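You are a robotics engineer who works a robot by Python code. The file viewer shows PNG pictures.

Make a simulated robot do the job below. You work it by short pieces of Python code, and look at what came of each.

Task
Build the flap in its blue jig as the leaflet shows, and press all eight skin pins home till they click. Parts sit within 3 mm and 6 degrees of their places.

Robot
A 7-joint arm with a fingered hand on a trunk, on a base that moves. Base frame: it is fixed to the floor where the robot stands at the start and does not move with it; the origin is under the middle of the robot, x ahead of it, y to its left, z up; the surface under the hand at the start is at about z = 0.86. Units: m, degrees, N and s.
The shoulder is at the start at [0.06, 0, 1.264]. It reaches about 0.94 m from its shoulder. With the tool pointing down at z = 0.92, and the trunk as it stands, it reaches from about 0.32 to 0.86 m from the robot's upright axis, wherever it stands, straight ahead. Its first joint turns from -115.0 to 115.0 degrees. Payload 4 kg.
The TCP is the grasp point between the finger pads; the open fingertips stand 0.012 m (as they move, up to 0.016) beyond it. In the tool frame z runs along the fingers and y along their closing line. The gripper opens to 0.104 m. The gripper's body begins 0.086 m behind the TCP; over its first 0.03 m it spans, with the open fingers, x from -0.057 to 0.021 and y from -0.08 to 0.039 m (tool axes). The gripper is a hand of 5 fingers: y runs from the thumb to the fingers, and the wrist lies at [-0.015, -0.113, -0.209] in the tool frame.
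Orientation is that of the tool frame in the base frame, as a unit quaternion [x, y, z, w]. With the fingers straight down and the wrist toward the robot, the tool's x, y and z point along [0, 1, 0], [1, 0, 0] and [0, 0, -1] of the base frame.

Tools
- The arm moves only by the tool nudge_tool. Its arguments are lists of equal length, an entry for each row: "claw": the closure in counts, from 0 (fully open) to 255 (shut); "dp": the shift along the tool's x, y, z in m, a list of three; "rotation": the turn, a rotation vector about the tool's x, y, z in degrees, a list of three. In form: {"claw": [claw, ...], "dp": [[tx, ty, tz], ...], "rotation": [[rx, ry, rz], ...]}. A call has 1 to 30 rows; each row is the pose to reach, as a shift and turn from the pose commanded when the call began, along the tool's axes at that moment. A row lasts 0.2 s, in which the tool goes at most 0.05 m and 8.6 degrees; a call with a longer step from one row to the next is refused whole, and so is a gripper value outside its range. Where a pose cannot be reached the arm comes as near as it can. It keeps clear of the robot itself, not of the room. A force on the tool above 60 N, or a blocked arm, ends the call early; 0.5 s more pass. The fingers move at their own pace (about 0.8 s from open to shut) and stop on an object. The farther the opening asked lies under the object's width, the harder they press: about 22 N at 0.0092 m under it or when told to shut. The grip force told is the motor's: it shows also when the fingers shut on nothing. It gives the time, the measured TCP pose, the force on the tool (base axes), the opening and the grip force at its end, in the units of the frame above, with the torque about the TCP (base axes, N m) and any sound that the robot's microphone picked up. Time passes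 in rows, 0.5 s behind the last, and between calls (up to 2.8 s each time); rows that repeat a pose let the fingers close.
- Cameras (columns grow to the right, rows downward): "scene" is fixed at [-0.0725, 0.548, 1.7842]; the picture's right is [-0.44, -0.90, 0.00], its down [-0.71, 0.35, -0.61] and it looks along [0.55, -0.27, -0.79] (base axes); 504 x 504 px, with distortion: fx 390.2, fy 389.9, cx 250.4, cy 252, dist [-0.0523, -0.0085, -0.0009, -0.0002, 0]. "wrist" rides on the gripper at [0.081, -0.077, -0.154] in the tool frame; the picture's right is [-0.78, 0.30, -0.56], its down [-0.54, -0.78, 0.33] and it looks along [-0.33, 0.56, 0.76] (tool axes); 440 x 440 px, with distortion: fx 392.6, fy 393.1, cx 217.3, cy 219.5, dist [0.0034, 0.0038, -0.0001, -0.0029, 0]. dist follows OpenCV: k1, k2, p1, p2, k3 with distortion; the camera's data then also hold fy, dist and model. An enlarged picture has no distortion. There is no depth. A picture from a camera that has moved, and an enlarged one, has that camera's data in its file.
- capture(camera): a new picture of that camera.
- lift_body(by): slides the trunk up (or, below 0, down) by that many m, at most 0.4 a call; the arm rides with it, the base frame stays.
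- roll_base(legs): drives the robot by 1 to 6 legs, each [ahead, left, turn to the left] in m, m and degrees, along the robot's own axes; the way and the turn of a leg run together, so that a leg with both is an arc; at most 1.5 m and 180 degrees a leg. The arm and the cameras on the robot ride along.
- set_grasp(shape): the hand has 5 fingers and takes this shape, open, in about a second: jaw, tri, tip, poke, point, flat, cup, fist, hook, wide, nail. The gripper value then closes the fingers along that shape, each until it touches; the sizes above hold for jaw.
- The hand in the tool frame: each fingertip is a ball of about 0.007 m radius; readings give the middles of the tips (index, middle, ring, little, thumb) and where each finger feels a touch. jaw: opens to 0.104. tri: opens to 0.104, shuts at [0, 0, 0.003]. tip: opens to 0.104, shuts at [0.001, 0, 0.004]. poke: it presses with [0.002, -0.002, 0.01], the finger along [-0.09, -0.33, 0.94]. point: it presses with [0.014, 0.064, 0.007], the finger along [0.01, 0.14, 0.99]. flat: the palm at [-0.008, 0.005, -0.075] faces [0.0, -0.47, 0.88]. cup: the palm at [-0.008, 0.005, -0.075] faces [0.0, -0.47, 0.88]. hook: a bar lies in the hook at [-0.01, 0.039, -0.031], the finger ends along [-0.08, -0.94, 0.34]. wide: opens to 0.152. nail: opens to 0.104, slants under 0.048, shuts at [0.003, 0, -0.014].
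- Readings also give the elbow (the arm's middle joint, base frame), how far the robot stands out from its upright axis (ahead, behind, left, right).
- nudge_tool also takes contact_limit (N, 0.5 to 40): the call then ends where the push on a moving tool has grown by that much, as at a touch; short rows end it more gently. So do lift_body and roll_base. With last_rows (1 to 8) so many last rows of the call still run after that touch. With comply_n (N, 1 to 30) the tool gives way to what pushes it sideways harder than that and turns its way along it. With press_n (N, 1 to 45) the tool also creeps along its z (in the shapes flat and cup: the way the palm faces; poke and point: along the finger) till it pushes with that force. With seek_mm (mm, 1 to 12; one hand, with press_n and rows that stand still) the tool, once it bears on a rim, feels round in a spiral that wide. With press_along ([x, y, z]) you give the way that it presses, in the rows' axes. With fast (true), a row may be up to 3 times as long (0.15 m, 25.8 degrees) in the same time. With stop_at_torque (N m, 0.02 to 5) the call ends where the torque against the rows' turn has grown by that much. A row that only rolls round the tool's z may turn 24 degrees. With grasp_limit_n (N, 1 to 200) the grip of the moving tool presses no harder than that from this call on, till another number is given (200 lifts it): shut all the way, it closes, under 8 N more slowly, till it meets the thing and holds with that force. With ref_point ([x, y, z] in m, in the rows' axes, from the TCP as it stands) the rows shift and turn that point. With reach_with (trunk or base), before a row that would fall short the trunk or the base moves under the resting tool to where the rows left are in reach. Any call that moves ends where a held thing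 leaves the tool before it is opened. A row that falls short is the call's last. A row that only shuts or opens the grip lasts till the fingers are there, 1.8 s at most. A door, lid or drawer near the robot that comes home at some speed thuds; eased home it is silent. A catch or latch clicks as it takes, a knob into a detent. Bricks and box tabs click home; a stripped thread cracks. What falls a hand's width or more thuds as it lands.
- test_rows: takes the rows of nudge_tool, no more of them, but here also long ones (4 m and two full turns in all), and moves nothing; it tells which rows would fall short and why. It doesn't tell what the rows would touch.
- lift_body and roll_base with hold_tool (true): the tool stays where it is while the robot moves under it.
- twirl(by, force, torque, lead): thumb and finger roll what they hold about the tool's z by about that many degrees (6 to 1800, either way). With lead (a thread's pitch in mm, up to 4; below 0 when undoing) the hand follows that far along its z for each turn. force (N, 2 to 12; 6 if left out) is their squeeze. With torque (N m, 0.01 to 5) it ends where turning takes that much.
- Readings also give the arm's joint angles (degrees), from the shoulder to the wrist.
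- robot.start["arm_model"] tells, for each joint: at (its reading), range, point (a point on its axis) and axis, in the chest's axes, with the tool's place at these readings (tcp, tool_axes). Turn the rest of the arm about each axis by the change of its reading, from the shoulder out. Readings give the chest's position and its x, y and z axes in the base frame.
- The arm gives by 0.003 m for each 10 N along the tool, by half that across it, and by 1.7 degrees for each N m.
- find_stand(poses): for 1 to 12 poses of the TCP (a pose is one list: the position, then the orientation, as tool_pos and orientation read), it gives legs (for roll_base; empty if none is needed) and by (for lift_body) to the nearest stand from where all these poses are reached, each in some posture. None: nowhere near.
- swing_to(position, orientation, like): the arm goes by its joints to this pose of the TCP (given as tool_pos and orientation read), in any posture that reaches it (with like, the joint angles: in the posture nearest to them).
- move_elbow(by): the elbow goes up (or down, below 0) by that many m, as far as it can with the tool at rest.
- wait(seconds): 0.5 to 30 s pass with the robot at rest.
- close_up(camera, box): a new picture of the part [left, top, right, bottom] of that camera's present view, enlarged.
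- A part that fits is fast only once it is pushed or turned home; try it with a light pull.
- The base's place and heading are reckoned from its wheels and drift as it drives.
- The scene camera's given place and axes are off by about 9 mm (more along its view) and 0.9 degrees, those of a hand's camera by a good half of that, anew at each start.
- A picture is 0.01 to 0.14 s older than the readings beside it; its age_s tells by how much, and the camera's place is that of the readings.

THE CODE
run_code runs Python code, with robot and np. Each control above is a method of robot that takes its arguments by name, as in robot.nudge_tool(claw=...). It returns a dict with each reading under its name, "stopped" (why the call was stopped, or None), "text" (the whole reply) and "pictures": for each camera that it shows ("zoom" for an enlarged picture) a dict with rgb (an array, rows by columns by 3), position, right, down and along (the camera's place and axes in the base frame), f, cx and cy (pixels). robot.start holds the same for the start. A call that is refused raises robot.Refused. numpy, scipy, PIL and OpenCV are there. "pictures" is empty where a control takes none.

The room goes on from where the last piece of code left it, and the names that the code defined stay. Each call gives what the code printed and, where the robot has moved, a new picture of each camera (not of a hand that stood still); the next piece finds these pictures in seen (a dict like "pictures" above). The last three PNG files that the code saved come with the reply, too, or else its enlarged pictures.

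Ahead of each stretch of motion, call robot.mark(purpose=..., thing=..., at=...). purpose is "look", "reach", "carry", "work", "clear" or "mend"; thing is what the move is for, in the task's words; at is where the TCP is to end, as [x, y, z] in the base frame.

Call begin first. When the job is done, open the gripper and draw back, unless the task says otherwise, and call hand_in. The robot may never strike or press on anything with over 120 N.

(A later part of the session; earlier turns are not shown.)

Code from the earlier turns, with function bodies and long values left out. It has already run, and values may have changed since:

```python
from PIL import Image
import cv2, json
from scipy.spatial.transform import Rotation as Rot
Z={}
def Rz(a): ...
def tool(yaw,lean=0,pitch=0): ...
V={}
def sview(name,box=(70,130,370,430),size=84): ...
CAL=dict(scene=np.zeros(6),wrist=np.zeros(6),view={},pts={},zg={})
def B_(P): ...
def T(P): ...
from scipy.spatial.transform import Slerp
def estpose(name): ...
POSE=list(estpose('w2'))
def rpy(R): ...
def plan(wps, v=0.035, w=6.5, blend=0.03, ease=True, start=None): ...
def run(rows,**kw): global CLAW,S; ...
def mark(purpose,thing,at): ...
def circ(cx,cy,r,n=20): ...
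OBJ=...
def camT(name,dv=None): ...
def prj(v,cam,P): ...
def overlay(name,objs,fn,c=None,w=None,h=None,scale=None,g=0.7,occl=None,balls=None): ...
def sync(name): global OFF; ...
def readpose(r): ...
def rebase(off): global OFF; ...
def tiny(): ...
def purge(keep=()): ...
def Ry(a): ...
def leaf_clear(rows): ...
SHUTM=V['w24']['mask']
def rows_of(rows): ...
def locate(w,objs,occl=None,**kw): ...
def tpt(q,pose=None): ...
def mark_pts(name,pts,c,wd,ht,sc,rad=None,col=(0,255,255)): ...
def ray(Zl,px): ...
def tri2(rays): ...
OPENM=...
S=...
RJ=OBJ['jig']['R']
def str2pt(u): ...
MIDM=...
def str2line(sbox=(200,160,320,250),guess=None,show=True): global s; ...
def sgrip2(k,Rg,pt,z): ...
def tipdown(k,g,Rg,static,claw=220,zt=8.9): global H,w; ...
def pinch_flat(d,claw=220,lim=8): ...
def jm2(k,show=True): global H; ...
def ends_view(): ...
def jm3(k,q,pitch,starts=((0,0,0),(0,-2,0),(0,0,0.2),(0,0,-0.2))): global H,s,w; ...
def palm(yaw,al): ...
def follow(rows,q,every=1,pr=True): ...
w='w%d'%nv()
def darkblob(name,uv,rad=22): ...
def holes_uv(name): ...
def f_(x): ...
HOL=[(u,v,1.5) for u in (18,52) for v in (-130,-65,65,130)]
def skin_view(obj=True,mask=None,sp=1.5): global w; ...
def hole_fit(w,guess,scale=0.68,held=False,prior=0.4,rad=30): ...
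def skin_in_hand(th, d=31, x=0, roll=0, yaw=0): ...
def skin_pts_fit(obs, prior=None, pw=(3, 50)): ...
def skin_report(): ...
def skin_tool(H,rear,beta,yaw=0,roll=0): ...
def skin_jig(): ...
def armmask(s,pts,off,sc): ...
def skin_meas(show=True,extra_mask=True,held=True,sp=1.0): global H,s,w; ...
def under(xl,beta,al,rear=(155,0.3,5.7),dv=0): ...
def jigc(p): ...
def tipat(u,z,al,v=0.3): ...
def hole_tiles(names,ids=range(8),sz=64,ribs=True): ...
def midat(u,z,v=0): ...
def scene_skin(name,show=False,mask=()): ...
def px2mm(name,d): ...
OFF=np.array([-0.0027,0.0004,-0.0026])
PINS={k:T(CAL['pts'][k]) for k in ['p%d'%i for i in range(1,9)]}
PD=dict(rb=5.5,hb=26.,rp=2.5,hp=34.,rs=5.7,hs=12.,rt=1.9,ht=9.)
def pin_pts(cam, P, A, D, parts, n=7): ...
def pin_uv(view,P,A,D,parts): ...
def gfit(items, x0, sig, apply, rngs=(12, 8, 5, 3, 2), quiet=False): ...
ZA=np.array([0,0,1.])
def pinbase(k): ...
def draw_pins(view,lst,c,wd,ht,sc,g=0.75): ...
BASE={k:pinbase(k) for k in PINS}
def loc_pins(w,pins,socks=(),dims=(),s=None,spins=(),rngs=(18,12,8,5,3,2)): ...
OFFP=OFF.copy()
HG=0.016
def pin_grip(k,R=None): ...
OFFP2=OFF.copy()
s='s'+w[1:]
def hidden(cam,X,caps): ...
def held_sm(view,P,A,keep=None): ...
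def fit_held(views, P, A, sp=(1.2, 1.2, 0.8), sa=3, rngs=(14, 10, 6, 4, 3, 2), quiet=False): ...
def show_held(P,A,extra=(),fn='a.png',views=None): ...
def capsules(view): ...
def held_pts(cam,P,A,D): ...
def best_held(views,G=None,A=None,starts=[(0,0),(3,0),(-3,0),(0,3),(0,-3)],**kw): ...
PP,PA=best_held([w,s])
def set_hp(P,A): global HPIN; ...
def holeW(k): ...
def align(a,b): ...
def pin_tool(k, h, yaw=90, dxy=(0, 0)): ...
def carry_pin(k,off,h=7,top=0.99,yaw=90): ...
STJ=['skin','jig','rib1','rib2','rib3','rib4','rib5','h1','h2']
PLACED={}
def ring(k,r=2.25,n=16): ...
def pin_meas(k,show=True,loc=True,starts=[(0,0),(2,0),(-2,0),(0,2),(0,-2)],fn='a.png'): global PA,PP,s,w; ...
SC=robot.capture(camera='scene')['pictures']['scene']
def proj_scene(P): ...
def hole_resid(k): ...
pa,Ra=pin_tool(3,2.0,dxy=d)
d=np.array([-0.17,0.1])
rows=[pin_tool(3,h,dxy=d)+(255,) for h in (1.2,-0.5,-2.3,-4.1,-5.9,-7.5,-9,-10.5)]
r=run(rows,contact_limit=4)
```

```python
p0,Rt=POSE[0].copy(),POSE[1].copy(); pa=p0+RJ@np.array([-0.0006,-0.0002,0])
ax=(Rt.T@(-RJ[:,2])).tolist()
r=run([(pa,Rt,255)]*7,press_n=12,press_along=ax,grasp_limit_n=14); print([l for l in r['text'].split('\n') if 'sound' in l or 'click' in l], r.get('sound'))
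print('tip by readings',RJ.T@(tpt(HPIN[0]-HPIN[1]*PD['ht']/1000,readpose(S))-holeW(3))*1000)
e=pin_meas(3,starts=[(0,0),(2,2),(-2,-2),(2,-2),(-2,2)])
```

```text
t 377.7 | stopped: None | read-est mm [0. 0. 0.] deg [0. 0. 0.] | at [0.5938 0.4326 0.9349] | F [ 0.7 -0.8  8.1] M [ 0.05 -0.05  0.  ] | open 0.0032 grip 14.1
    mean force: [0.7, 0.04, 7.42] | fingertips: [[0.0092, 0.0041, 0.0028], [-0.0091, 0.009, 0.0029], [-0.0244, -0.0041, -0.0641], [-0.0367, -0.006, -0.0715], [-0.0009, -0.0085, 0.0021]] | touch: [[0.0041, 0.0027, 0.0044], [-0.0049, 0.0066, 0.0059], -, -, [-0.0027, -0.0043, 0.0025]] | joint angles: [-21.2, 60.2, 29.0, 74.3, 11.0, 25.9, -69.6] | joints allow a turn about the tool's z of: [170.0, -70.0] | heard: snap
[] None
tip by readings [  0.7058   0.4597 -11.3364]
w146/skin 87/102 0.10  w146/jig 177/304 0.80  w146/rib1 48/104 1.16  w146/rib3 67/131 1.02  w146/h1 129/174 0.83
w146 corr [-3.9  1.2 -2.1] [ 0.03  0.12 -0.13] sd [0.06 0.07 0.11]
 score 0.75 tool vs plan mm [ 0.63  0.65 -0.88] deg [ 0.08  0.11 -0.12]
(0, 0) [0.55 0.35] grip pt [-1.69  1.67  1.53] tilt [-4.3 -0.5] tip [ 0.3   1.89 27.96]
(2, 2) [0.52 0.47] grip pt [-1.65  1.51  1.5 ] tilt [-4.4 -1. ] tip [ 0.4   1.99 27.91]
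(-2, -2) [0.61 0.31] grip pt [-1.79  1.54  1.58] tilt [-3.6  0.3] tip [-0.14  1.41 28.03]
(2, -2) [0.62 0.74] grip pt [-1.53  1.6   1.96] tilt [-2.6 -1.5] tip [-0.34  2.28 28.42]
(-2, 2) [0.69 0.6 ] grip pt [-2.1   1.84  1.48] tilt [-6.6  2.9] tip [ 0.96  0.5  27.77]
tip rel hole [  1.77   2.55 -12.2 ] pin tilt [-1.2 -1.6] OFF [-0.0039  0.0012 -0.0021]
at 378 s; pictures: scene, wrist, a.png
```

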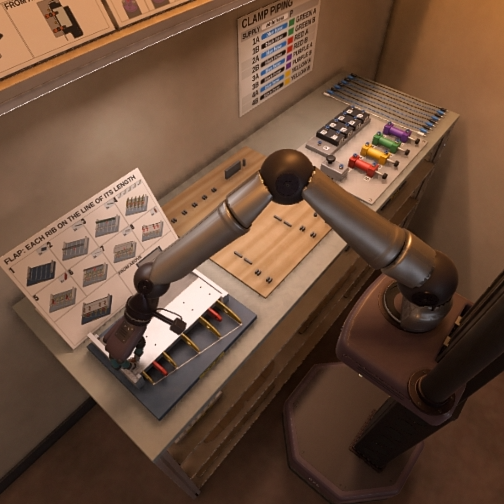

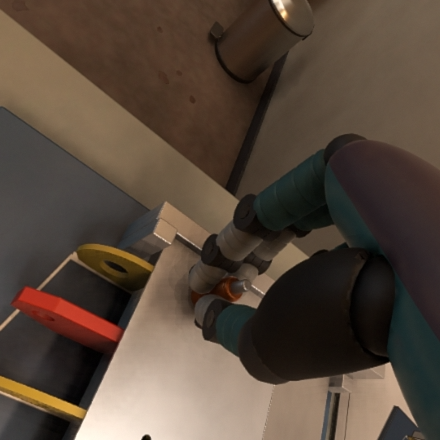

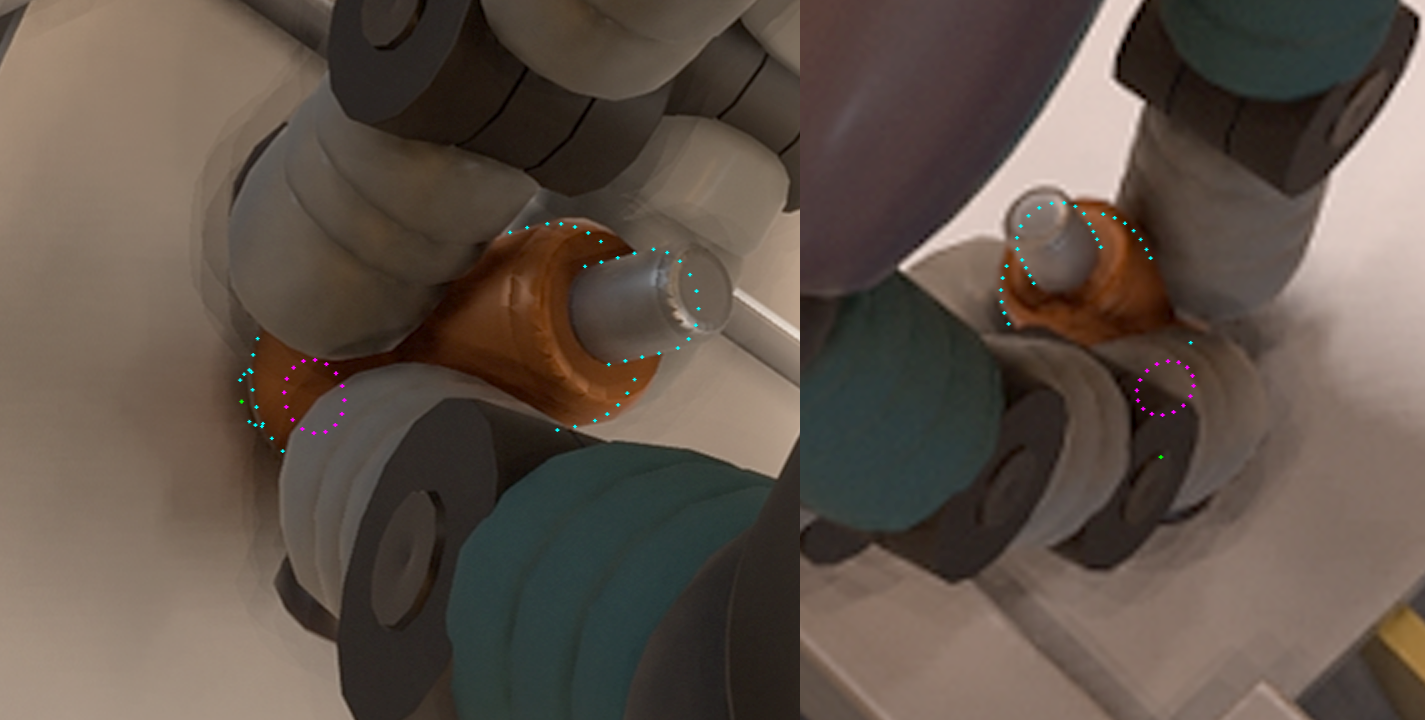

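```python
import re,json
def fix_rows(rows,n0=0):
    tx=robot.test_rows(**rows_of(rows))['text']; assert tx.startswith('every row is in reach'),tx
    F_=np.array(json.loads(re.search(r'\(base frame\): (\[\[.*?\]\])',tx).group(1))); loc=np.array(S['fingertips'])
    pred=np.array([T(f_) for f_ in F_]).mean(0)-rows[-1][1]@loc.mean(0)+OFF; err=pred-rows[-1][0]
    P=np.array([POSE[0]]+[x[0] for x in rows]); L=np.r_[0,np.cumsum(np.linalg.norm(np.diff(P[:,:2],axis=0),axis=1))][1:]; L/=L[-1]
    print('landing error removed mm',(err*1000).round(1)); return [(x[0]-err*f_,x[1],x[2]) for x,f_ in zip(rows,L)]
def run_fixed(rows):
    assert len(rows)<=30 and leaf_clear(rows)>0.02,(len(rows),leaf_clear(rows))
    r=run(fix_rows(rows))
    if not r['stopped']: POSE[0]=rows[-1][0].copy(); print('   lands read-est',((readpose(S)[0]-POSE[0])*1000).round(1))
    return r
def to_pin(k,off,top=0.985,hover=0.0):
    p0,Rt=POSE[0].copy(),POSE[1].copy()
    mark('clear','skin pin',p0+[0,0,0.04])
    run([(p0+[0,0,0.0015],Rt,235),(p0+[0,0,0.002],Rt,206)])
    rebase(off); p0=POSE[0].copy(); pg,Rp=pin_grip(k); sl_=Slerp([0,1],Rot.from_matrix(np.array([Rt,Rp])))
    mark('reach','skin pin',pg)
    d=pg-p0; d[2]=0; d/=np.linalg.norm(d)
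    W_=[(p0+[0,0,0.036],Rt,204,0.016),(np.r_[(p0+d*0.05)[:2],top],sl_(0.04).as_matrix(),204,0.035),(np.r_[(pg-d*0.05)[:2],0.962],sl_(0.97).as_matrix(),204),(np.r_[pg[:2],0.936],Rp,204,0.032),(pg+[0,0,hover],Rp,204,0.012)]
    rows=plan(W_,v=0.046,w=7,blend=0.035); print(len(rows),[(round(float(np.linalg.norm((x[0]-p0)[:2])*1000)),round(float(x[0][2]*1000))) for x in rows[:6]],[(round(float(np.linalg.norm((x[0]-pg)[:2])*1000)),round(float(x[0][2]*1000))) for x in rows[-7:]])
    return run_fixed(rows)
PLACED[3]=holeW(3); LEFT=['p2','p3','p4','p5','p6','p7','p8']; print(OFFP,OFFP2)
POSE[:]=[readpose(S)[0],POSE[1]]
r=to_pin('p2',(OFFP+OFFP2)/2,hover=0.012)
```

```text
[ 0.0025 -0.0023 -0.003 ] [ 0.0015 -0.0015 -0.0029]
t 379.1 | stopped: None | read-est mm [-1.3 -1.1 -5. ] deg [-0.09  0.36  0.24] | at [0.5949 0.4333 0.9357] | F [-0.1  0.5  0.3] M [ 0.03  0.04 -0.02] | open 0.0185 grip 0.0
    fingertips: [[0.0086, 0.017, 0.004], [-0.0089, 0.0174, 0.0046], [-0.0254, -0.0071, -0.0562], [-0.0364, -0.0086, -0.0632], [-0.0001, -0.0178, 0.0023]] | joint angles: [-21.1, 60.2, 29.0, 74.6, 11.0, 25.7, -69.6] | joints allow a turn about the tool's z of: [170.0, -70.0]
24 [(0, 943), (0, 958), (7, 973), (40, 982), (81, 984), (126, 982)] [(102, 964), (57, 962), (26, 950), (2, 936), (0, 924), (0, 914), (0, 910)]
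landing error removed mm [ 1.9 -0.8 -0.4]
t 385.4 | stopped: None | read-est mm [ 1.5 -1.9  0.5] deg [0.04 0.16 0.54] | at [ 0.5594 -0.3364  0.9106] | F [-0.3 -0.1  0.5] M [-0.01 -0.02  0.  ] | open 0.0191 grip 0.1
    fingertips: [[0.0086, 0.017, 0.004], [-0.0089, 0.0174, 0.0046], [-0.0245, -0.0071, -0.0548], [-0.0368, -0.0087, -0.0624], [-0.0001, -0.0191, 0.0027]] | joint angles: [74.9, 53.1, 35.1, 102.2, 20.7, 9.7, -78.2] | joints allow a turn about the tool's z of: [360.0, -160.0]
   lands read-est [-0.4 -1.1  0.9]
at 385 s; pictures: scene, wrist
```

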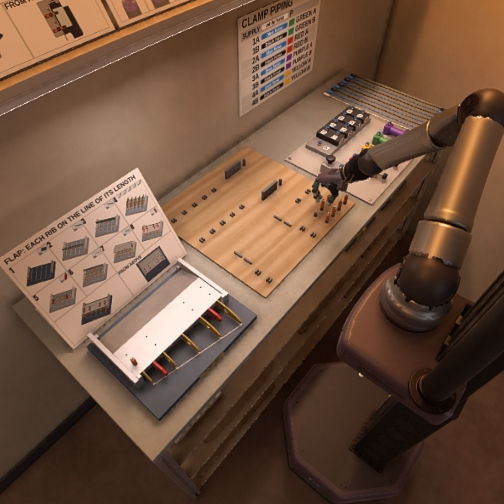

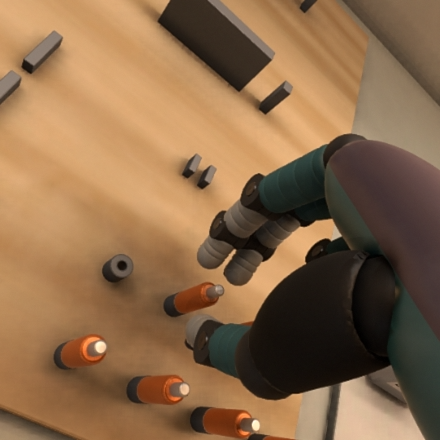

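```python
def seat_check(keys,view=None,show=True,fn='b.png'):
    view=view or 'sq'; sview(view,(105,285,240,385),size=68); V[view]['mask']=[]; ims=[]
    for k in keys:
        st={}; H0=holeW(k)
        def ap(x): st['P']=H0+RJ@x[:3]; st['A']=RJ@Rot.from_rotvec([x[3],x[4],0]).as_matrix()@ZA
        x,sd=gfit(lambda:[(view,pin_uv(view,st['P'],st['A'],PD,'bpu'))],np.zeros(5),[0.0003,0.0003,0.004,0.02,0.02],ap,(14,8,5,3,2),quiet=True); ap(x)
        print(HOL[k][:2],'base rel hole',(x[:3]*1000).round(2),'tilt',np.degrees(x[3:]).round(1))
        ims.append(draw_pins(view,[(H0,RJ[:,2],'bpu')],H0+[0,0,0.016],70,90,4.5))
    if show:
        while len(ims)%4 and len(ims)>4: ims.append(np.zeros_like(ims[0]))
        Image.fromarray(np.vstack([np.hstack(ims[i:i+4]) for i in range(0,len(ims),4)])).save(fn)
seat_check([3])
def at_pin(k,show=True):
    skin_view(); gone=[q for q in PINS if q not in LEFT]
    loc_pins(w,LEFT,socks=gone,rngs=(16,10,6,4,3,2)); sync(w); print('OFF',OFF.round(4),'off the grip pose',((POSE[0]-pin_grip(k)[0])*1000).round(1)); purge([w])
    if show: Image.fromarray(draw_pins(w,[(BASE[q],ZA,'bpus' if q in LEFT else 's') for q in PINS],(700,1330),1300,860,0.7)).save('a.png')
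at_pin('p2')
```

```text
(18, 130) base rel hole [0.09 0.36 0.57] tilt [-0.7  0.4]
gfit inliers 383/390 med 0.25
tool vs plan [ 1.36 -1.09  0.11] [-0.09 -0.12  0.4 ] sd [0.06 0.04 0.13] {}
OFF [ 0.0034 -0.0021 -0.0031] off the grip pose [ 1.4 -1.1 12.1]
at 385 s; pictures: b.png, a.png
```

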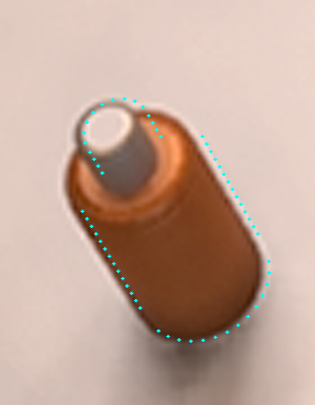

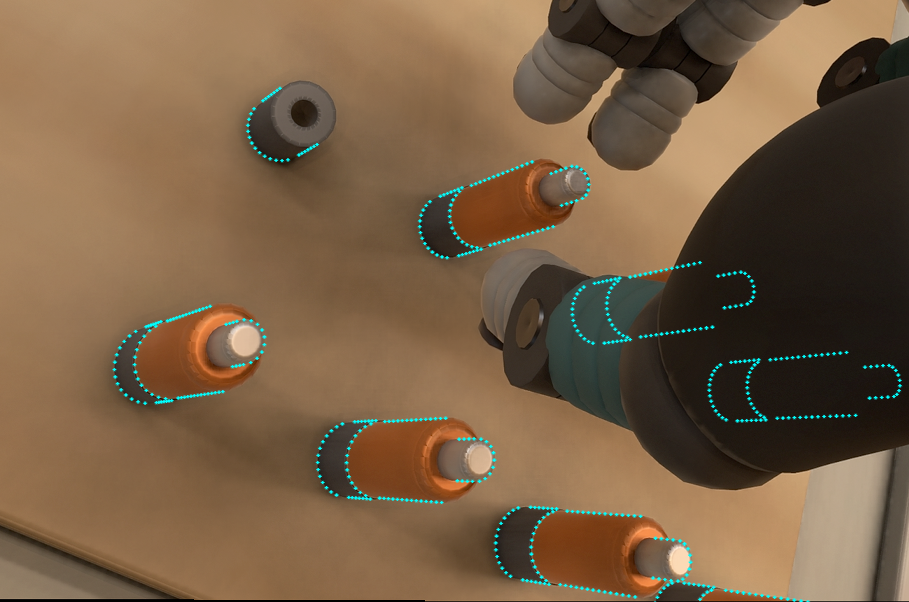

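```python
GP=np.array([-0.0013,0.0012,0.003])
def nominal_hp(tx=-2.0,ty=0.2):
    A=-np.array([-np.radians(tx),-np.radians(ty),1.]); A/=np.linalg.norm(A); return (np.array([-0.0018,0.001,0.0021])-A*HG,A)
OFFK={3:np.array([-0.0051,0.0005,-0.0012])}
def fetch(kp,kh,off,h=5.0,top=0.988):
    global HPIN
    pg,Rp=pin_grip(kp); dz=POSE[0][2]-pg[2]
    rows=plan([(pg,Rp,204)],v=0.006) if dz>0.004 else [(pg,Rp,204)]
    r=run(rows+[(pg,Rp,255)],grasp_limit_n=10); assert not r['stopped']
    LEFT.remove(kp); HPIN=nominal_hp()
    rebase(off); p0=POSE[0].copy(); ph,Rh=pin_tool(kh,h); sl_=Slerp([0,1],Rot.from_matrix(np.array([Rp,Rh])))
    mark('carry','skin pin',ph)
    d=ph-p0; d[2]=0; d/=np.linalg.norm(d)
    rows=[(p0+[0,0,z/1000],Rp,255) for z in (3,10,21)]
    rows+=plan([(p0+[0,0,0.056],Rp,255,0.022),(np.r_[(p0+d*0.05)[:2],0.975],sl_(0.04).as_matrix(),255,0.035),(np.r_[(ph-d*0.04)[:2],top],sl_(0.98).as_matrix(),255),(np.r_[ph[:2],ph[2]+0.014],Rh,255,0.028),(ph,Rh,255,0.010)],v=0.046,w=7,blend=0.03,start=rows[-1])
    print(len(rows),[(round(float(np.linalg.norm((x[0]-p0)[:2])*1000)),round(float(x[0][2]*1000))) for x in rows[:8]],[(round(float(np.linalg.norm((x[0]-ph)[:2])*1000)),round(float(x[0][2]*1000))) for x in rows[-6:]])
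    return run_fixed(rows)
print(nominal_hp())
r=fetch('p2',7,OFFK[3]); e=pin_meas(7,starts=[(0,0),(2,0),(-2,0),(0,2),(0,-2)])
```

```text
(array([-0.0012,  0.0009,  0.0181]), array([-0.0349,  0.0035, -0.9994]))
t 387.7 | stopped: None | read-est mm [-1.1 -0.1  0.4] deg [-0.06  0.1   0.13] | at [ 0.5618 -0.3361  0.8977] | F [-0.5 -0.5  0.4] M [-0.05  0.   -0.02] | open 0.0014 grip 7.3
    fingertips: [[0.0083, 0.0055, 0.0033], [-0.0088, 0.012, 0.0053], [-0.0253, -0.0072, -0.0589], [-0.0359, -0.0074, -0.0655], [0.0006, -0.0087, 0.003]] | touch: [[0.0036, 0.0046, 0.0041], [-0.0047, 0.008, 0.0047], -, -, [-0.0008, -0.0025, 0.0033]] | joint angles: [75.2, 54.9, 35.5, 102.6, 20.4, 7.7, -78.7] | joints allow a turn about the tool's z of: [360.0, -160.0]
26 [(0, 903), (0, 910), (0, 921), (0, 931), (1, 952), (27, 966), (62, 975), (106, 976)] [(85, 987), (42, 987), (17, 975), (0, 962), (0, 955), (0, 951)]
landing error removed mm [ 2.8  0.7 -2.8]
t 390.3 | stopped: stopped in row 11: the held thing left the tool; the commanded pose is now the measured one | read-est mm [0. 0. 0.] deg [0. 0. 0.] | at [ 0.568  -0.2007  0.9788] | F [ 0.1 -0.4  0.3] M [ 0.    0.03 -0.01] | open 0.0002 grip 9.0
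    fingertips: [[0.0088, 0.0055, 0.0034], [-0.009, 0.005, 0.002], [-0.0252, -0.0042, -0.0644], [-0.037, -0.0051, -0.0714], [-0.0003, -0.0024, 0.002]] | joint angles: [69.3, 39.4, 42.4, 115.2, 19.6, 10.5, -72.5] | joints allow a turn about the tool's z of: [360.0, -180.0] | stopped in row 11: the held thing left the tool; the commanded pose is now the measured one
code33:23: RuntimeWarning: invalid value encountered in divide
  sc=sc/N-0.004*((X/s0)**2).sum(1); el=X[np.argsort(-sc)[:30]]; mu=el.mean(0); C=np.cov(el.T)*1.3+np.diag((s0*0.02)**2)
Traceback (most recent call last):
  File "code237", line 13, in pin_meas
    locate(w,STJ,sp=1.3,sr=0.3); sync(w); V[w]['mask']=[]
    ~~~~~~^^^^^^^^^^^^^^^^^^^^^
  File "code86", line 5, in locate
    _locate(w,objs,occl,**kw)
    ~~~~~~~^^^^^^^^^^^^^^^^^^
  File "code33", line 34, in locate
    seed(w); s=coarse({w:objs},view=w,occl=occl,**kw); fit({w:objs},vfree=[w],rngs=(5,3,2),occl=occl,vs=(0.6,0.005))
                                                       ~~~^^^^^^^^^^^^^^^^^^^^^^^^^^^^^^^^^^^^^^^^^^^^^^^^^^^^^^^^^^
  File "code25", line 32, in fit
    W_=np.concatenate([m[6] for m in M])
ValueError: need at least one array to concatenate
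at 390 s; pictures: scene, wrist, 4658_zoom.png, 4659_zoom.png, 4660_zoom.png
```

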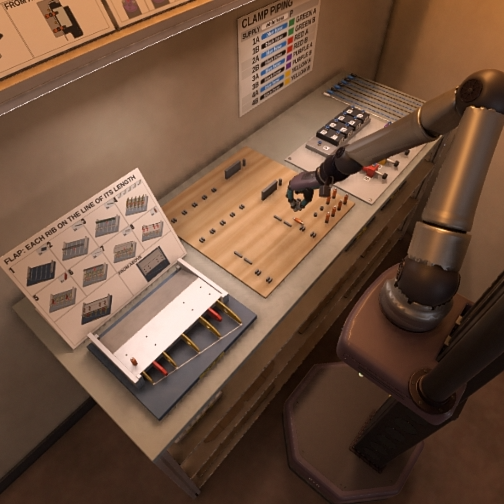

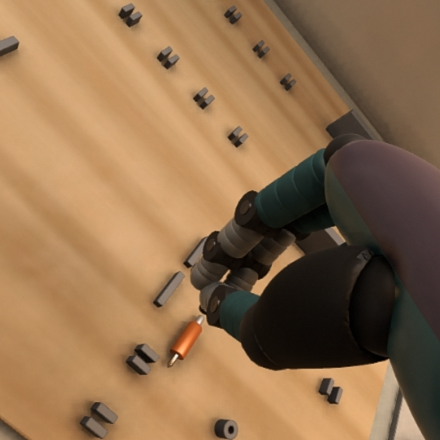

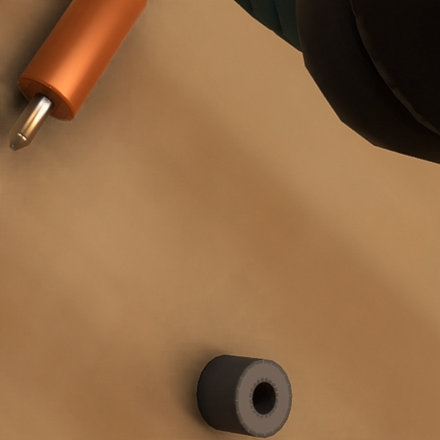

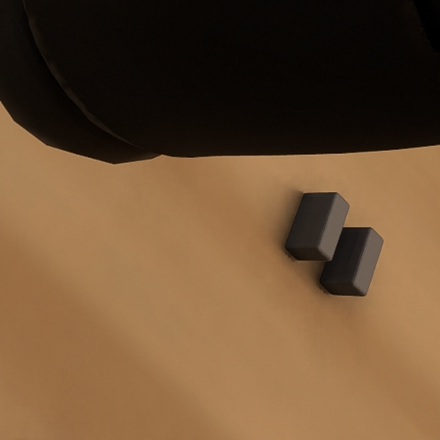

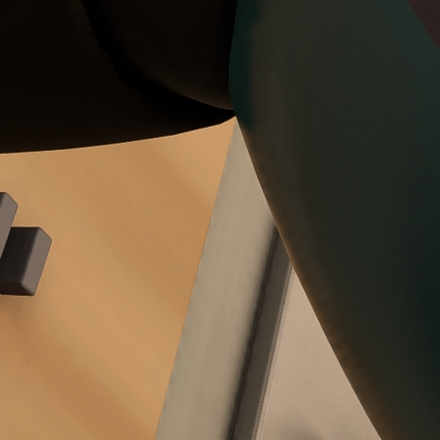

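```python
OFF=np.array([0.003,-0.002,-0.003]); POSE[:]=readpose(S); print(S['text'].split('\n')[-3:], S['clock'])
skin_view(mask=SHUTM); s='s'+w[1:]; sview(s,(262,180,352,260),size=45); V[s]['mask']=[]
a=overlay(w,[],None,(760,1380),700,760,1.0,g=0.8); offw=Z['last']['off'].copy(); Zw=dict(Z['last'])
b=overlay(s,[],None,(0.56,-0.23,0.875),300,304,2.5,g=0.8); Zs=dict(Z['last'])
Image.fromarray(np.hstack([a,b])).save('a.png'); print(a.shape,b.shape)
```

```text
['chest position: [0.0986, 0.0199, 1.1815]', 'chest axes: [[0.9073, 0.4204, -0.0006], [-0.4204, 0.9073, 0.0012], [0.0011, -0.0008, 1.0]]', 'stopped in row 11: the held thing left the tool; the commanded pose is now the measured one'] 390.3
(760, 700, 3) (760, 750, 3)
at 390 s; pictures: a.png
```

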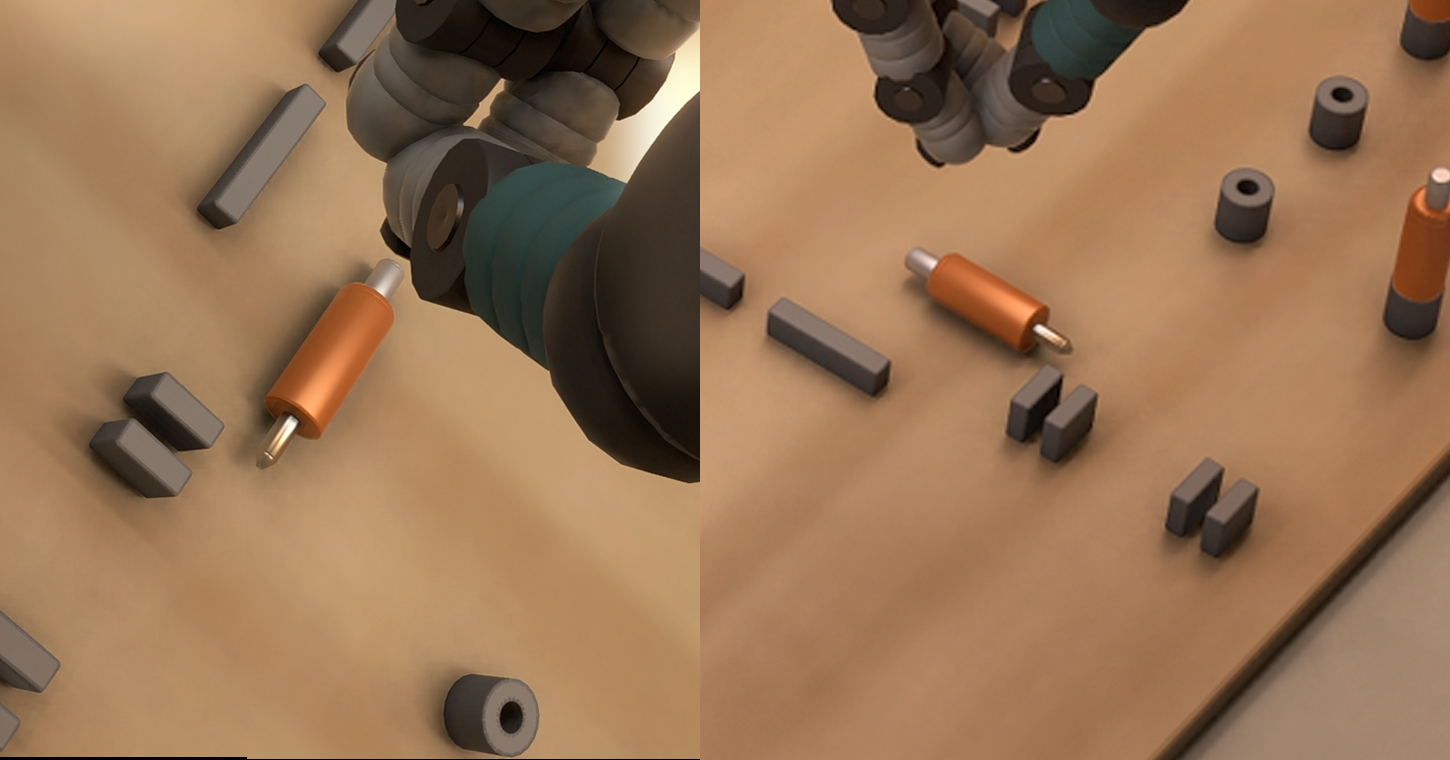

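```python
def onz(Zl,px_,z): o,d=ray(Zl,px_); return o+d*(z-o[2])/d[2]
zb=0.8666; za=zb+0.00575
for nm,pw,ps in [('tip',(260,467),(1072-700,351)),('top',(392,266),(913-700,257))]:
    print(nm,onz(Zw,pw,za).round(4),onz(Zs,ps,za).round(4),tri2([ray(Zw,pw),ray(Zs,ps)]))
for nm,pts,z in [('block top',[(781,298),(890,364),(877,374),(767,308)],zb+0.0076),('holderA top',[(1050,365),(1062,372),(1020,410),(1007,403)],zb+0.012),('holderB top',[(1085,384),(1098,391),(1055,430),(1042,423)],zb+0.012)]:
    print(nm,[onz(Zs,(p[0]-700,p[1]),z)[:2].round(4).tolist() for p in pts])
print(OBJ['bA']['p'],OBJ['bB']['p'])
print(tri2([ray(Zw,(223,428)),ray(Zs,(1062-700,372))]),tri2([ray(Zw,(511,716)),ray(Zs,(1247-700,187))]),BASE['p1'])
```

```text
tip [ 0.5703 -0.2436  0.8724] [ 0.567  -0.2387  0.8724] (array([ 0.5732, -0.2482,  0.8607]), [np.float64(1.0003192201565791), np.float64(1.0003192201566975)])
top [ 0.6142 -0.2436  0.8724] [ 0.6105 -0.239   0.8724] (array([ 0.6163, -0.2463,  0.8644]), [np.float64(1.7682120423084149), np.float64(1.7682120423085834)])
block top [[0.6245, -0.2085], [0.5945, -0.2082], [0.5949, -0.204], [0.6251, -0.2041]]
holderA top [[0.5656, -0.2271], [0.5624, -0.2271], [0.5629, -0.2121], [0.5663, -0.212]]
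holderB top [[0.5565, -0.2275], [0.5532, -0.2276], [0.5538, -0.2123], [0.5571, -0.2122]]
[ 0.6106 -0.2061  0.8667] [ 0.6504 -0.206   0.8667]
(array([ 0.57  , -0.2362,  0.8674]), [np.float64(2.569242442134023), np.float64(2.569242442133882)]) (array([ 0.5725, -0.3185,  0.8574]), [np.float64(0.21449507724980524), np.float64(0.21449507725017614)]) [ 0.563  -0.2994  0.8786]
at 390 s; pictures: none, as the robot has not moved
```

```python
mark('mend','dropped skin pin',(0.593,-0.239,0.875))
r=robot.set_grasp(shape='tip'); S=r; CLAW=0; print(r['text'])
```

```text
clock: 391.2
tool_pos: [0.6037, 0.0629, 0.9775]
orientation: [0.43, 0.903, -0.002, 0.002]
force: [0.5, 0.4, -0.2]
torque: [-0.02, -0.01, 0.0]
opening: 0.0989
grip_force: 0.1
shape: tip
fingertips: [[0.0012, 0.059, 0.0025], [-0.0082, -0.0037, -0.0471], [-0.0247, -0.0066, -0.0569], [-0.0357, -0.0078, -0.0625], [-0.0003, -0.0548, 0.003]]
joint angles: [69.4, 39.4, 42.3, 115.1, 19.6, 10.5, -72.5]
elbow: [0.315, -0.1085, 1.4518]
trunk travel left (down, up): [-0.762, 0.228]
robot x, y, heading: [0.1032, 0.0178, 25.2]
stands out: [0.542, 0.276, 0.276, 0.285]
chest position: [0.0986, 0.0209, 1.1815]
chest axes: [[0.9073, 0.4205, -0.001], [-0.4205, 0.9073, 0.0004], [0.0011, 0.0, 1.0]]
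at 391 s; pictures: scene, wrist
```

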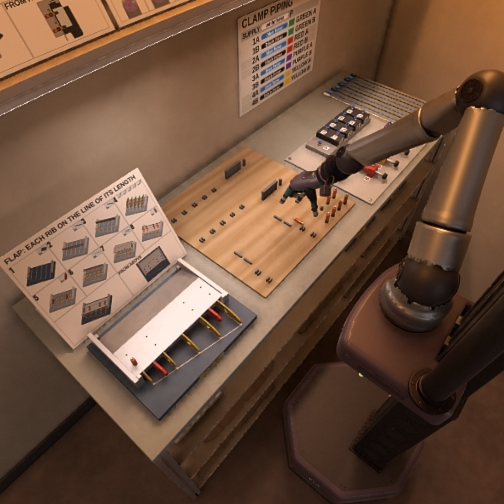

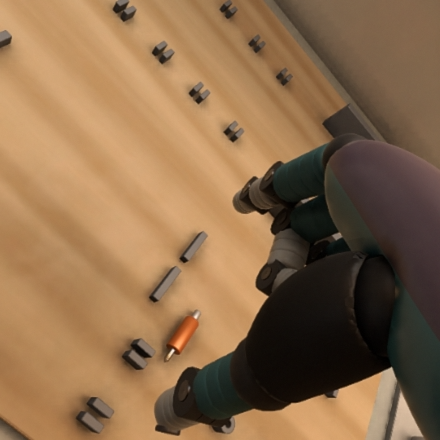

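```python
POSE[:]=readpose(S)
skin_view(mask=OPENM); s='s'+w[1:]; sview(s,(262,180,352,260),size=45); V[s]['mask']=[]
LP=np.array([0.5776,-0.2388,0.8666+0.00575]); LA=np.array([1.,0,0])
def fit_lying(views,rngs=(8,5,3,2),move_view=None):
    global LP,LA
    P0,A0=LP.copy(),LA.copy(); st={}
    def ap(x): st['P']=P0+[x[0],x[1],0]; st['A']=Rz(np.degrees(x[2]))@A0
    def sm(v):
        cam=camT(v); X,Tn=pin_pts(cam,st['P'],st['A'],PD,'btp'); X2,T2=pin_pts(cam,st['P'],st['A'],PD,'u'); X=np.vstack([X,X2]); Tn=np.vstack([Tn,T2])
        uv=prj(V[v],cam,X)[0]; d=prj(V[v],cam,X+1e-4*Tn)[0]-uv; d/=np.linalg.norm(d,axis=1)[:,None]; return dict(uv=uv,d=d,n=np.c_[-d[:,1],d[:,0]])
    x,sd=gfit(lambda:[(v,sm(v)) for v in views],np.zeros(3),[0.002,0.002,0.05],ap,rngs); ap(x); LP,LA=st['P'],st['A']; print('lying pin',LP.round(4),np.degrees(np.arctan2(LA[1],LA[0])).round(1))
fit_lying([s])
LAM=30; Rl=Ry(LAM)@tool(90); TC=np.array([0.001,0,0.0035])
pl=LP+LA*HG; pl[2]=0.8666+0.0085; pl=pl-Rl@TC
sl_=Slerp([0,1],Rot.from_matrix(np.array([POSE[1],Rl])))
rows=plan([(pl+[0,0,0.065],sl_(0.9).as_matrix(),200),(pl+[0,0,0.022],Rl,202,0.012)],v=0.02,w=7.5,blend=0.02); print(len(rows)); q=follow(rows,np.array(S['joint angles']),4)
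print(robot.test_rows(**rows_of(rows))['text'][:400])
Rq=Ry(LAM-90)@tool(90)
rows2=plan([(pl+[0,0,0.08],Rl,255),(holeW(2)+[0,-0.04,0.07],Rq,255),(holeW(2)+[0,0,0.016],Rq,255)],v=0.04,w=7,start=rows[-1]); follow(rows2,q,4)
Image.fromarray(np.hstack([draw_pins(w,[(LP,LA,'btpu')],(760,1380),600,600,1),draw_pins(s,[(LP,LA,'btpu')],LP+LA*0.012,150,150,4)])).save('a.png')
```

```text
gfit inliers 59/61 med 0.35
lying pin [ 0.5774 -0.239   0.8724] 0.1
15
0 [ 0.576 -0.206  0.973] [ 69.  42.  41. 111.  18.  15. -74.] 0.0 0.0 elbow [ 0.24 -0.24  1.44] wrist [ 0.48 -0.26  1.18]
4 [ 0.585 -0.22   0.96 ] [ 61.  53.  36.  88.   6.  50. -81.] 0.0 0.0 elbow [ 0.29 -0.27  1.39] wrist [ 0.56 -0.33  1.17]
8 [ 0.593 -0.234  0.947] [ 51.  68.  35.  62.  -3.  83. -91.] 0.0 0.0 elbow [ 0.36 -0.27  1.31] wrist [ 0.65 -0.36  1.14]
12 [ 0.596 -0.239  0.913] [  43.   79.   33.   45.   -8.   99. -100.] 0.0 0.0 elbow [ 0.41 -0.26  1.25] wrist [ 0.71 -0.36  1.09]
14 [ 0.596 -0.239  0.9  ] [  41.   82.   33.   41.  -10.  101. -102.] 0.0 0.0 elbow [ 0.42 -0.25  1.23] wrist [ 0.71 -0.35  1.07]
every row is in reach
fingertips at the last pose, as now bent (base frame): [[0.611, 0.093, 0.901], [0.667, 0.051, 0.939], [0.685, 0.056, 0.94], [0.697, 0.06, 0.94], [0.659, -0.01, 0.901]]
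0 [ 0.596 -0.239  0.919] [  42.   80.   33.   43.   -9.  102. -101.] 0.0 0.0 elbow [ 0.41 -0.25  1.24] wrist [ 0.71 -0.35  1.09]
4 [ 0.596 -0.12   0.964] [  48.   60.   42.   80.   -4.   71. -101.] 0.0 0.0 elbow [ 0.36 -0.25  1.36] wrist [ 0.65 -0.23  1.17]
8 [0.595 0.036 0.972] [  49.   51.   54.  109.   -1.   29. -104.] 0.0 0.0 elbow [ 0.34 -0.23  1.4 ] wrist [ 0.56 -0.08  1.18]
12 [0.595 0.193 0.981] [  27.   49.   53.  123.    1.  -17. -104.] 0.0 0.0 elbow [ 0.39 -0.14  1.41] wrist [0.48 0.08 1.15]
16 [0.595 0.341 0.97 ] [  -6.   60.   45.  115.    9.  -53. -115.] 0.0 0.0 elbow [0.46 0.01 1.36] wrist [0.42 0.23 1.09]
18 [0.595 0.368 0.934] [ -11.   67.   43.  110.    8.  -55. -115.] 0.0 0.0 elbow [0.48 0.04 1.32] wrist [0.42 0.25 1.05]
at 391 s; pictures: scene, wrist, a.png
```

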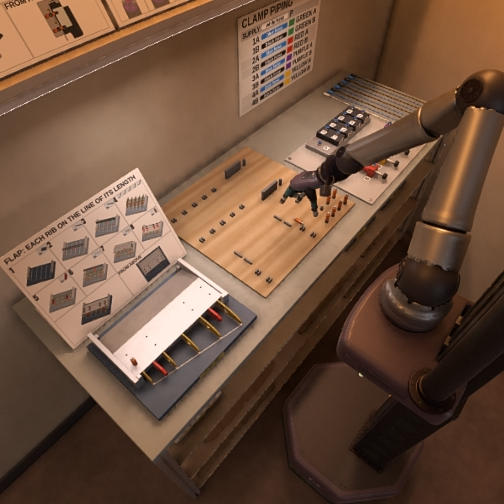

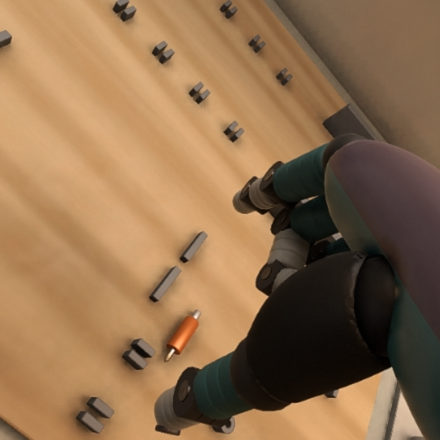

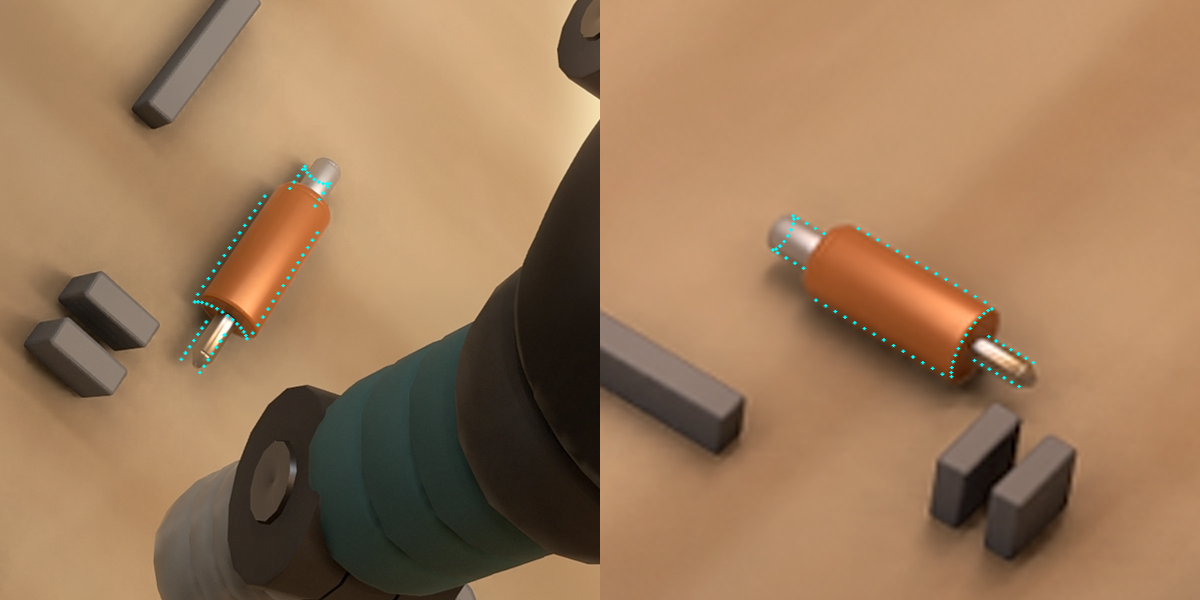

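```python
rebase(np.array([0.0025,-0.0005,-0.0025]))
rows=plan([(pl+[0,0,0.065],sl_(0.9).as_matrix(),200),(pl+[0,0,0.018],Rl,202,0.012)],v=0.02,w=7.5,blend=0.02)
r=run(rows)
skin_view(mask=MIDM); s='s'+w[1:]; sview(s,(262,170,352,260),size=45); V[s]['mask']=[]
tips=np.array([tpt(q,readpose(S)) for q in S['fingertips']])
a=draw_pins(w,[(LP,LA,'btpu')]+[(BASE[q],ZA,'bpus' if q in LEFT else 's') for q in PINS],None,None,None,0.45)
b=mark_pts(s,tips,(0.60,-0.24,0.90),300,264,3,rad=0.007); Image.fromarray(np.hstack([a[:790],b[:790]])).save('a.png')
```

```text
t 394.9 | stopped: None | read-est mm [-0.1 -0.8  0.7] deg [ 0.1   0.16 -0.23] | at [ 0.596  -0.239   0.8956] | F [ 0.3 -1.4 -0.5] M [ 0.03 -0.01 -0.02] | open 0.0207 grip 0.1
    fingertips: [[0.0001, 0.0178, 0.0039], [-0.0082, -0.0037, -0.0471], [-0.0242, -0.0068, -0.0546], [-0.0371, -0.0081, -0.0626], [-0.0005, -0.0187, 0.0033]] | joint angles: [42.1, 81.2, 33.1, 43.6, -9.8, 100.4, -101.5] | joints allow a turn about the tool's z of: [240.0, -20.0]
at 395 s; pictures: scene, wrist, a.png
```

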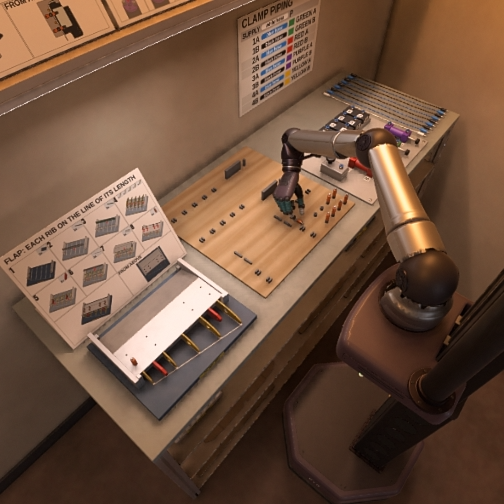

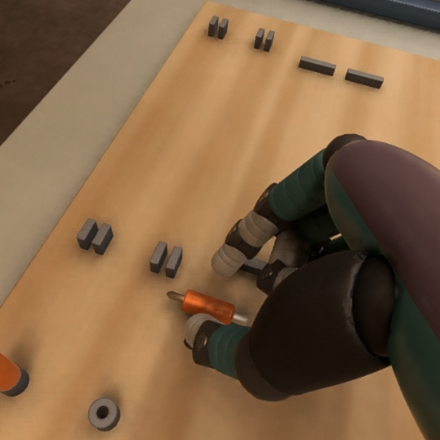

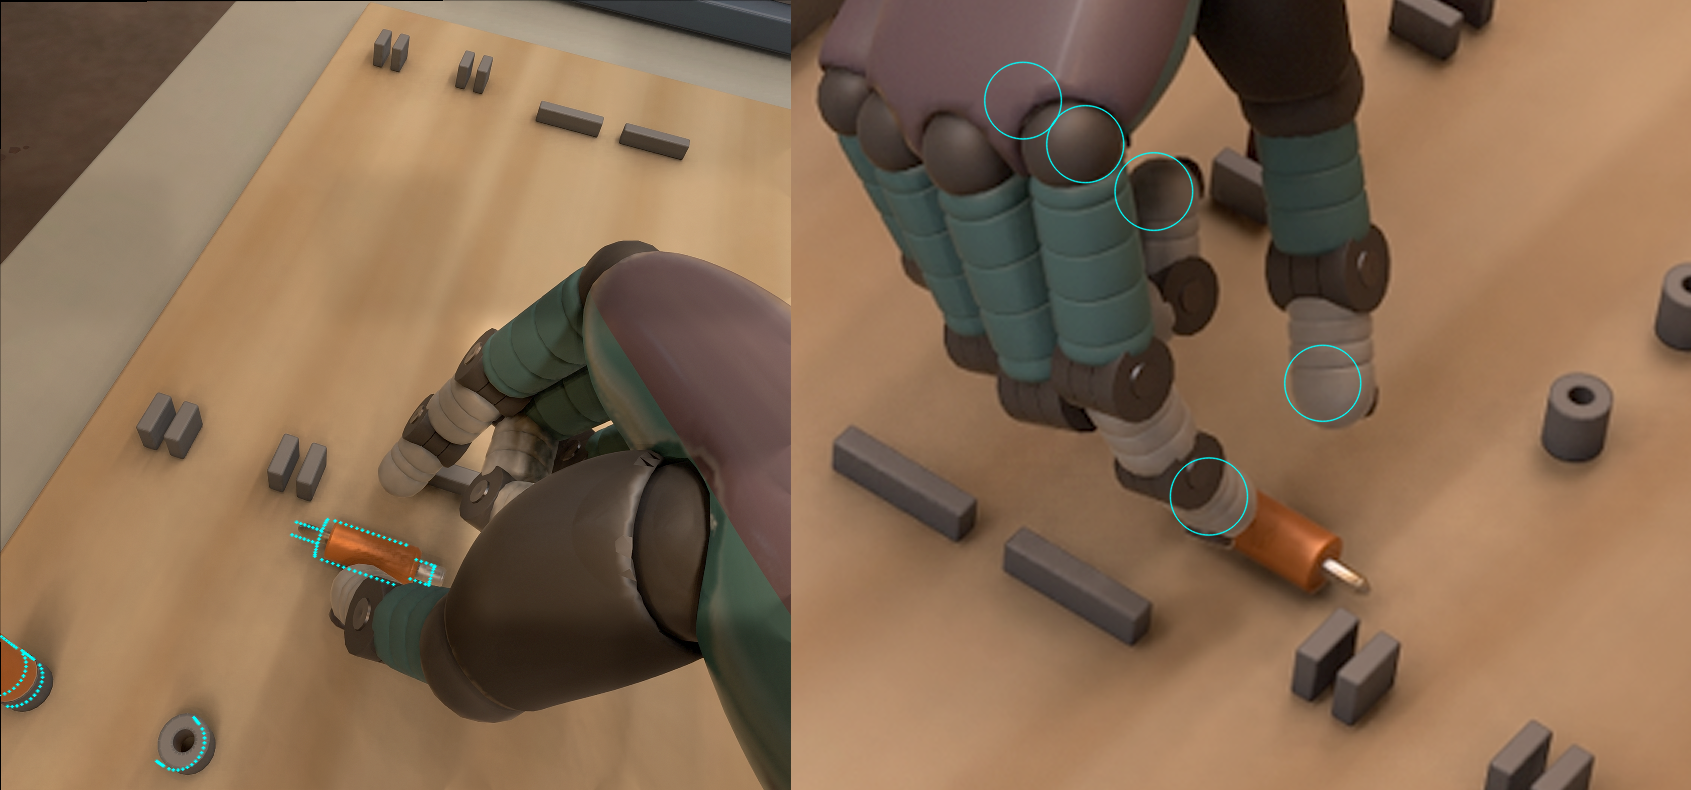

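```python
def pts_sm(v,X,Tn):
    cam=camT(v); uv=prj(V[v],cam,X)[0]; d=prj(V[v],cam,X+1e-4*Tn)[0]-uv; d/=np.linalg.norm(d,axis=1)[:,None]; return dict(uv=uv,d=d,n=np.c_[-d[:,1],d[:,0]])
def circ_sm(v,C,r,A=ZA,n=24):
    e1=np.cross(A,[0.3,0.9,0.1]); e1/=np.linalg.norm(e1); e2=np.cross(A,e1); a=np.arange(n)*2*np.pi/n
    return pts_sm(v,C+r/1000*(np.cos(a)[:,None]*e1+np.sin(a)[:,None]*e2),-np.sin(a)[:,None]*e1+np.cos(a)[:,None]*e2)
def lying_sm(v,P,A):
    cam=camT(v); X,Tn=pin_pts(cam,P,A,PD,'btu'); return pts_sm(v,X,Tn)
TIPM=[[(830,1000),(1300,500),(1760,500),(1760,1760),(1400,1640),(1000,1640),(720,1400),(720,1270),(830,1240),(1000,1290),(1020,1130),(830,1110)]]
V[w]['mask']=TIPM
def loc_lying(rngs=(24,16,10,6,4,3,2)):
    v0=CAL['view'][w].copy()
    def ap(x): CAL['view'][w]=x.copy()
    x,sd=gfit(lambda:[(w,lying_sm(w,LP,LA)),(w,pin_uv(w,BASE['p5'],ZA,PD,'bus')),(w,pin_uv(w,BASE['p1'],ZA,PD,'s')),(w,circ_sm(w,BASE['p1'],PD['rs']-0.1)),(w,circ_sm(w,BASE['p1'],2.4))],v0,np.r_[np.radians([0.3]*3),[0.003]*3],ap,rngs); ap(x)
    print('tool vs plan',((estpose(w)[0]-POSE[0])*1000).round(2),rpy(estpose(w)[1]@POSE[1].T).round(2),'sd',(sd[3:]*1000).round(2))
loc_lying()
tips=np.array([tpt(q,estpose(w)) for q in S['fingertips']])
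a=draw_pins(w,[(LP,LA,'btu')]+[(BASE[q],ZA,'bpus' if q in LEFT else 's') for q in PINS],(600,1350),1200,800,0.8); 
b=mark_pts(s,tips,(0.60,-0.24,0.90),240,214,3,rad=0.007); Zs=dict(Z['last']); Image.fromarray(np.hstack([a[:640],b[:640]])).save('a.png')
overlay(w,[],None,None,None,None,0.45); o,d=ray(Z['last'],(481,492)); p,R=estpose(w); ot=R.T@(o-p); dt=R.T@d
for x in (-0.002,0.0): print('middle DIP',((ot+dt*(x-ot[0])/dt[0])*1000).round(1))
```

```text
gfit inliers 65/78 med 0.63
tool vs plan [-0.33 -0.17 -0.51] [ 0.01 -0.05  0.06] sd [0.25 0.15 0.42]
middle DIP [ -2.    3.  -32.3]
middle DIP [  0.    1.1 -35.3]
at 395 s; pictures: a.png
```

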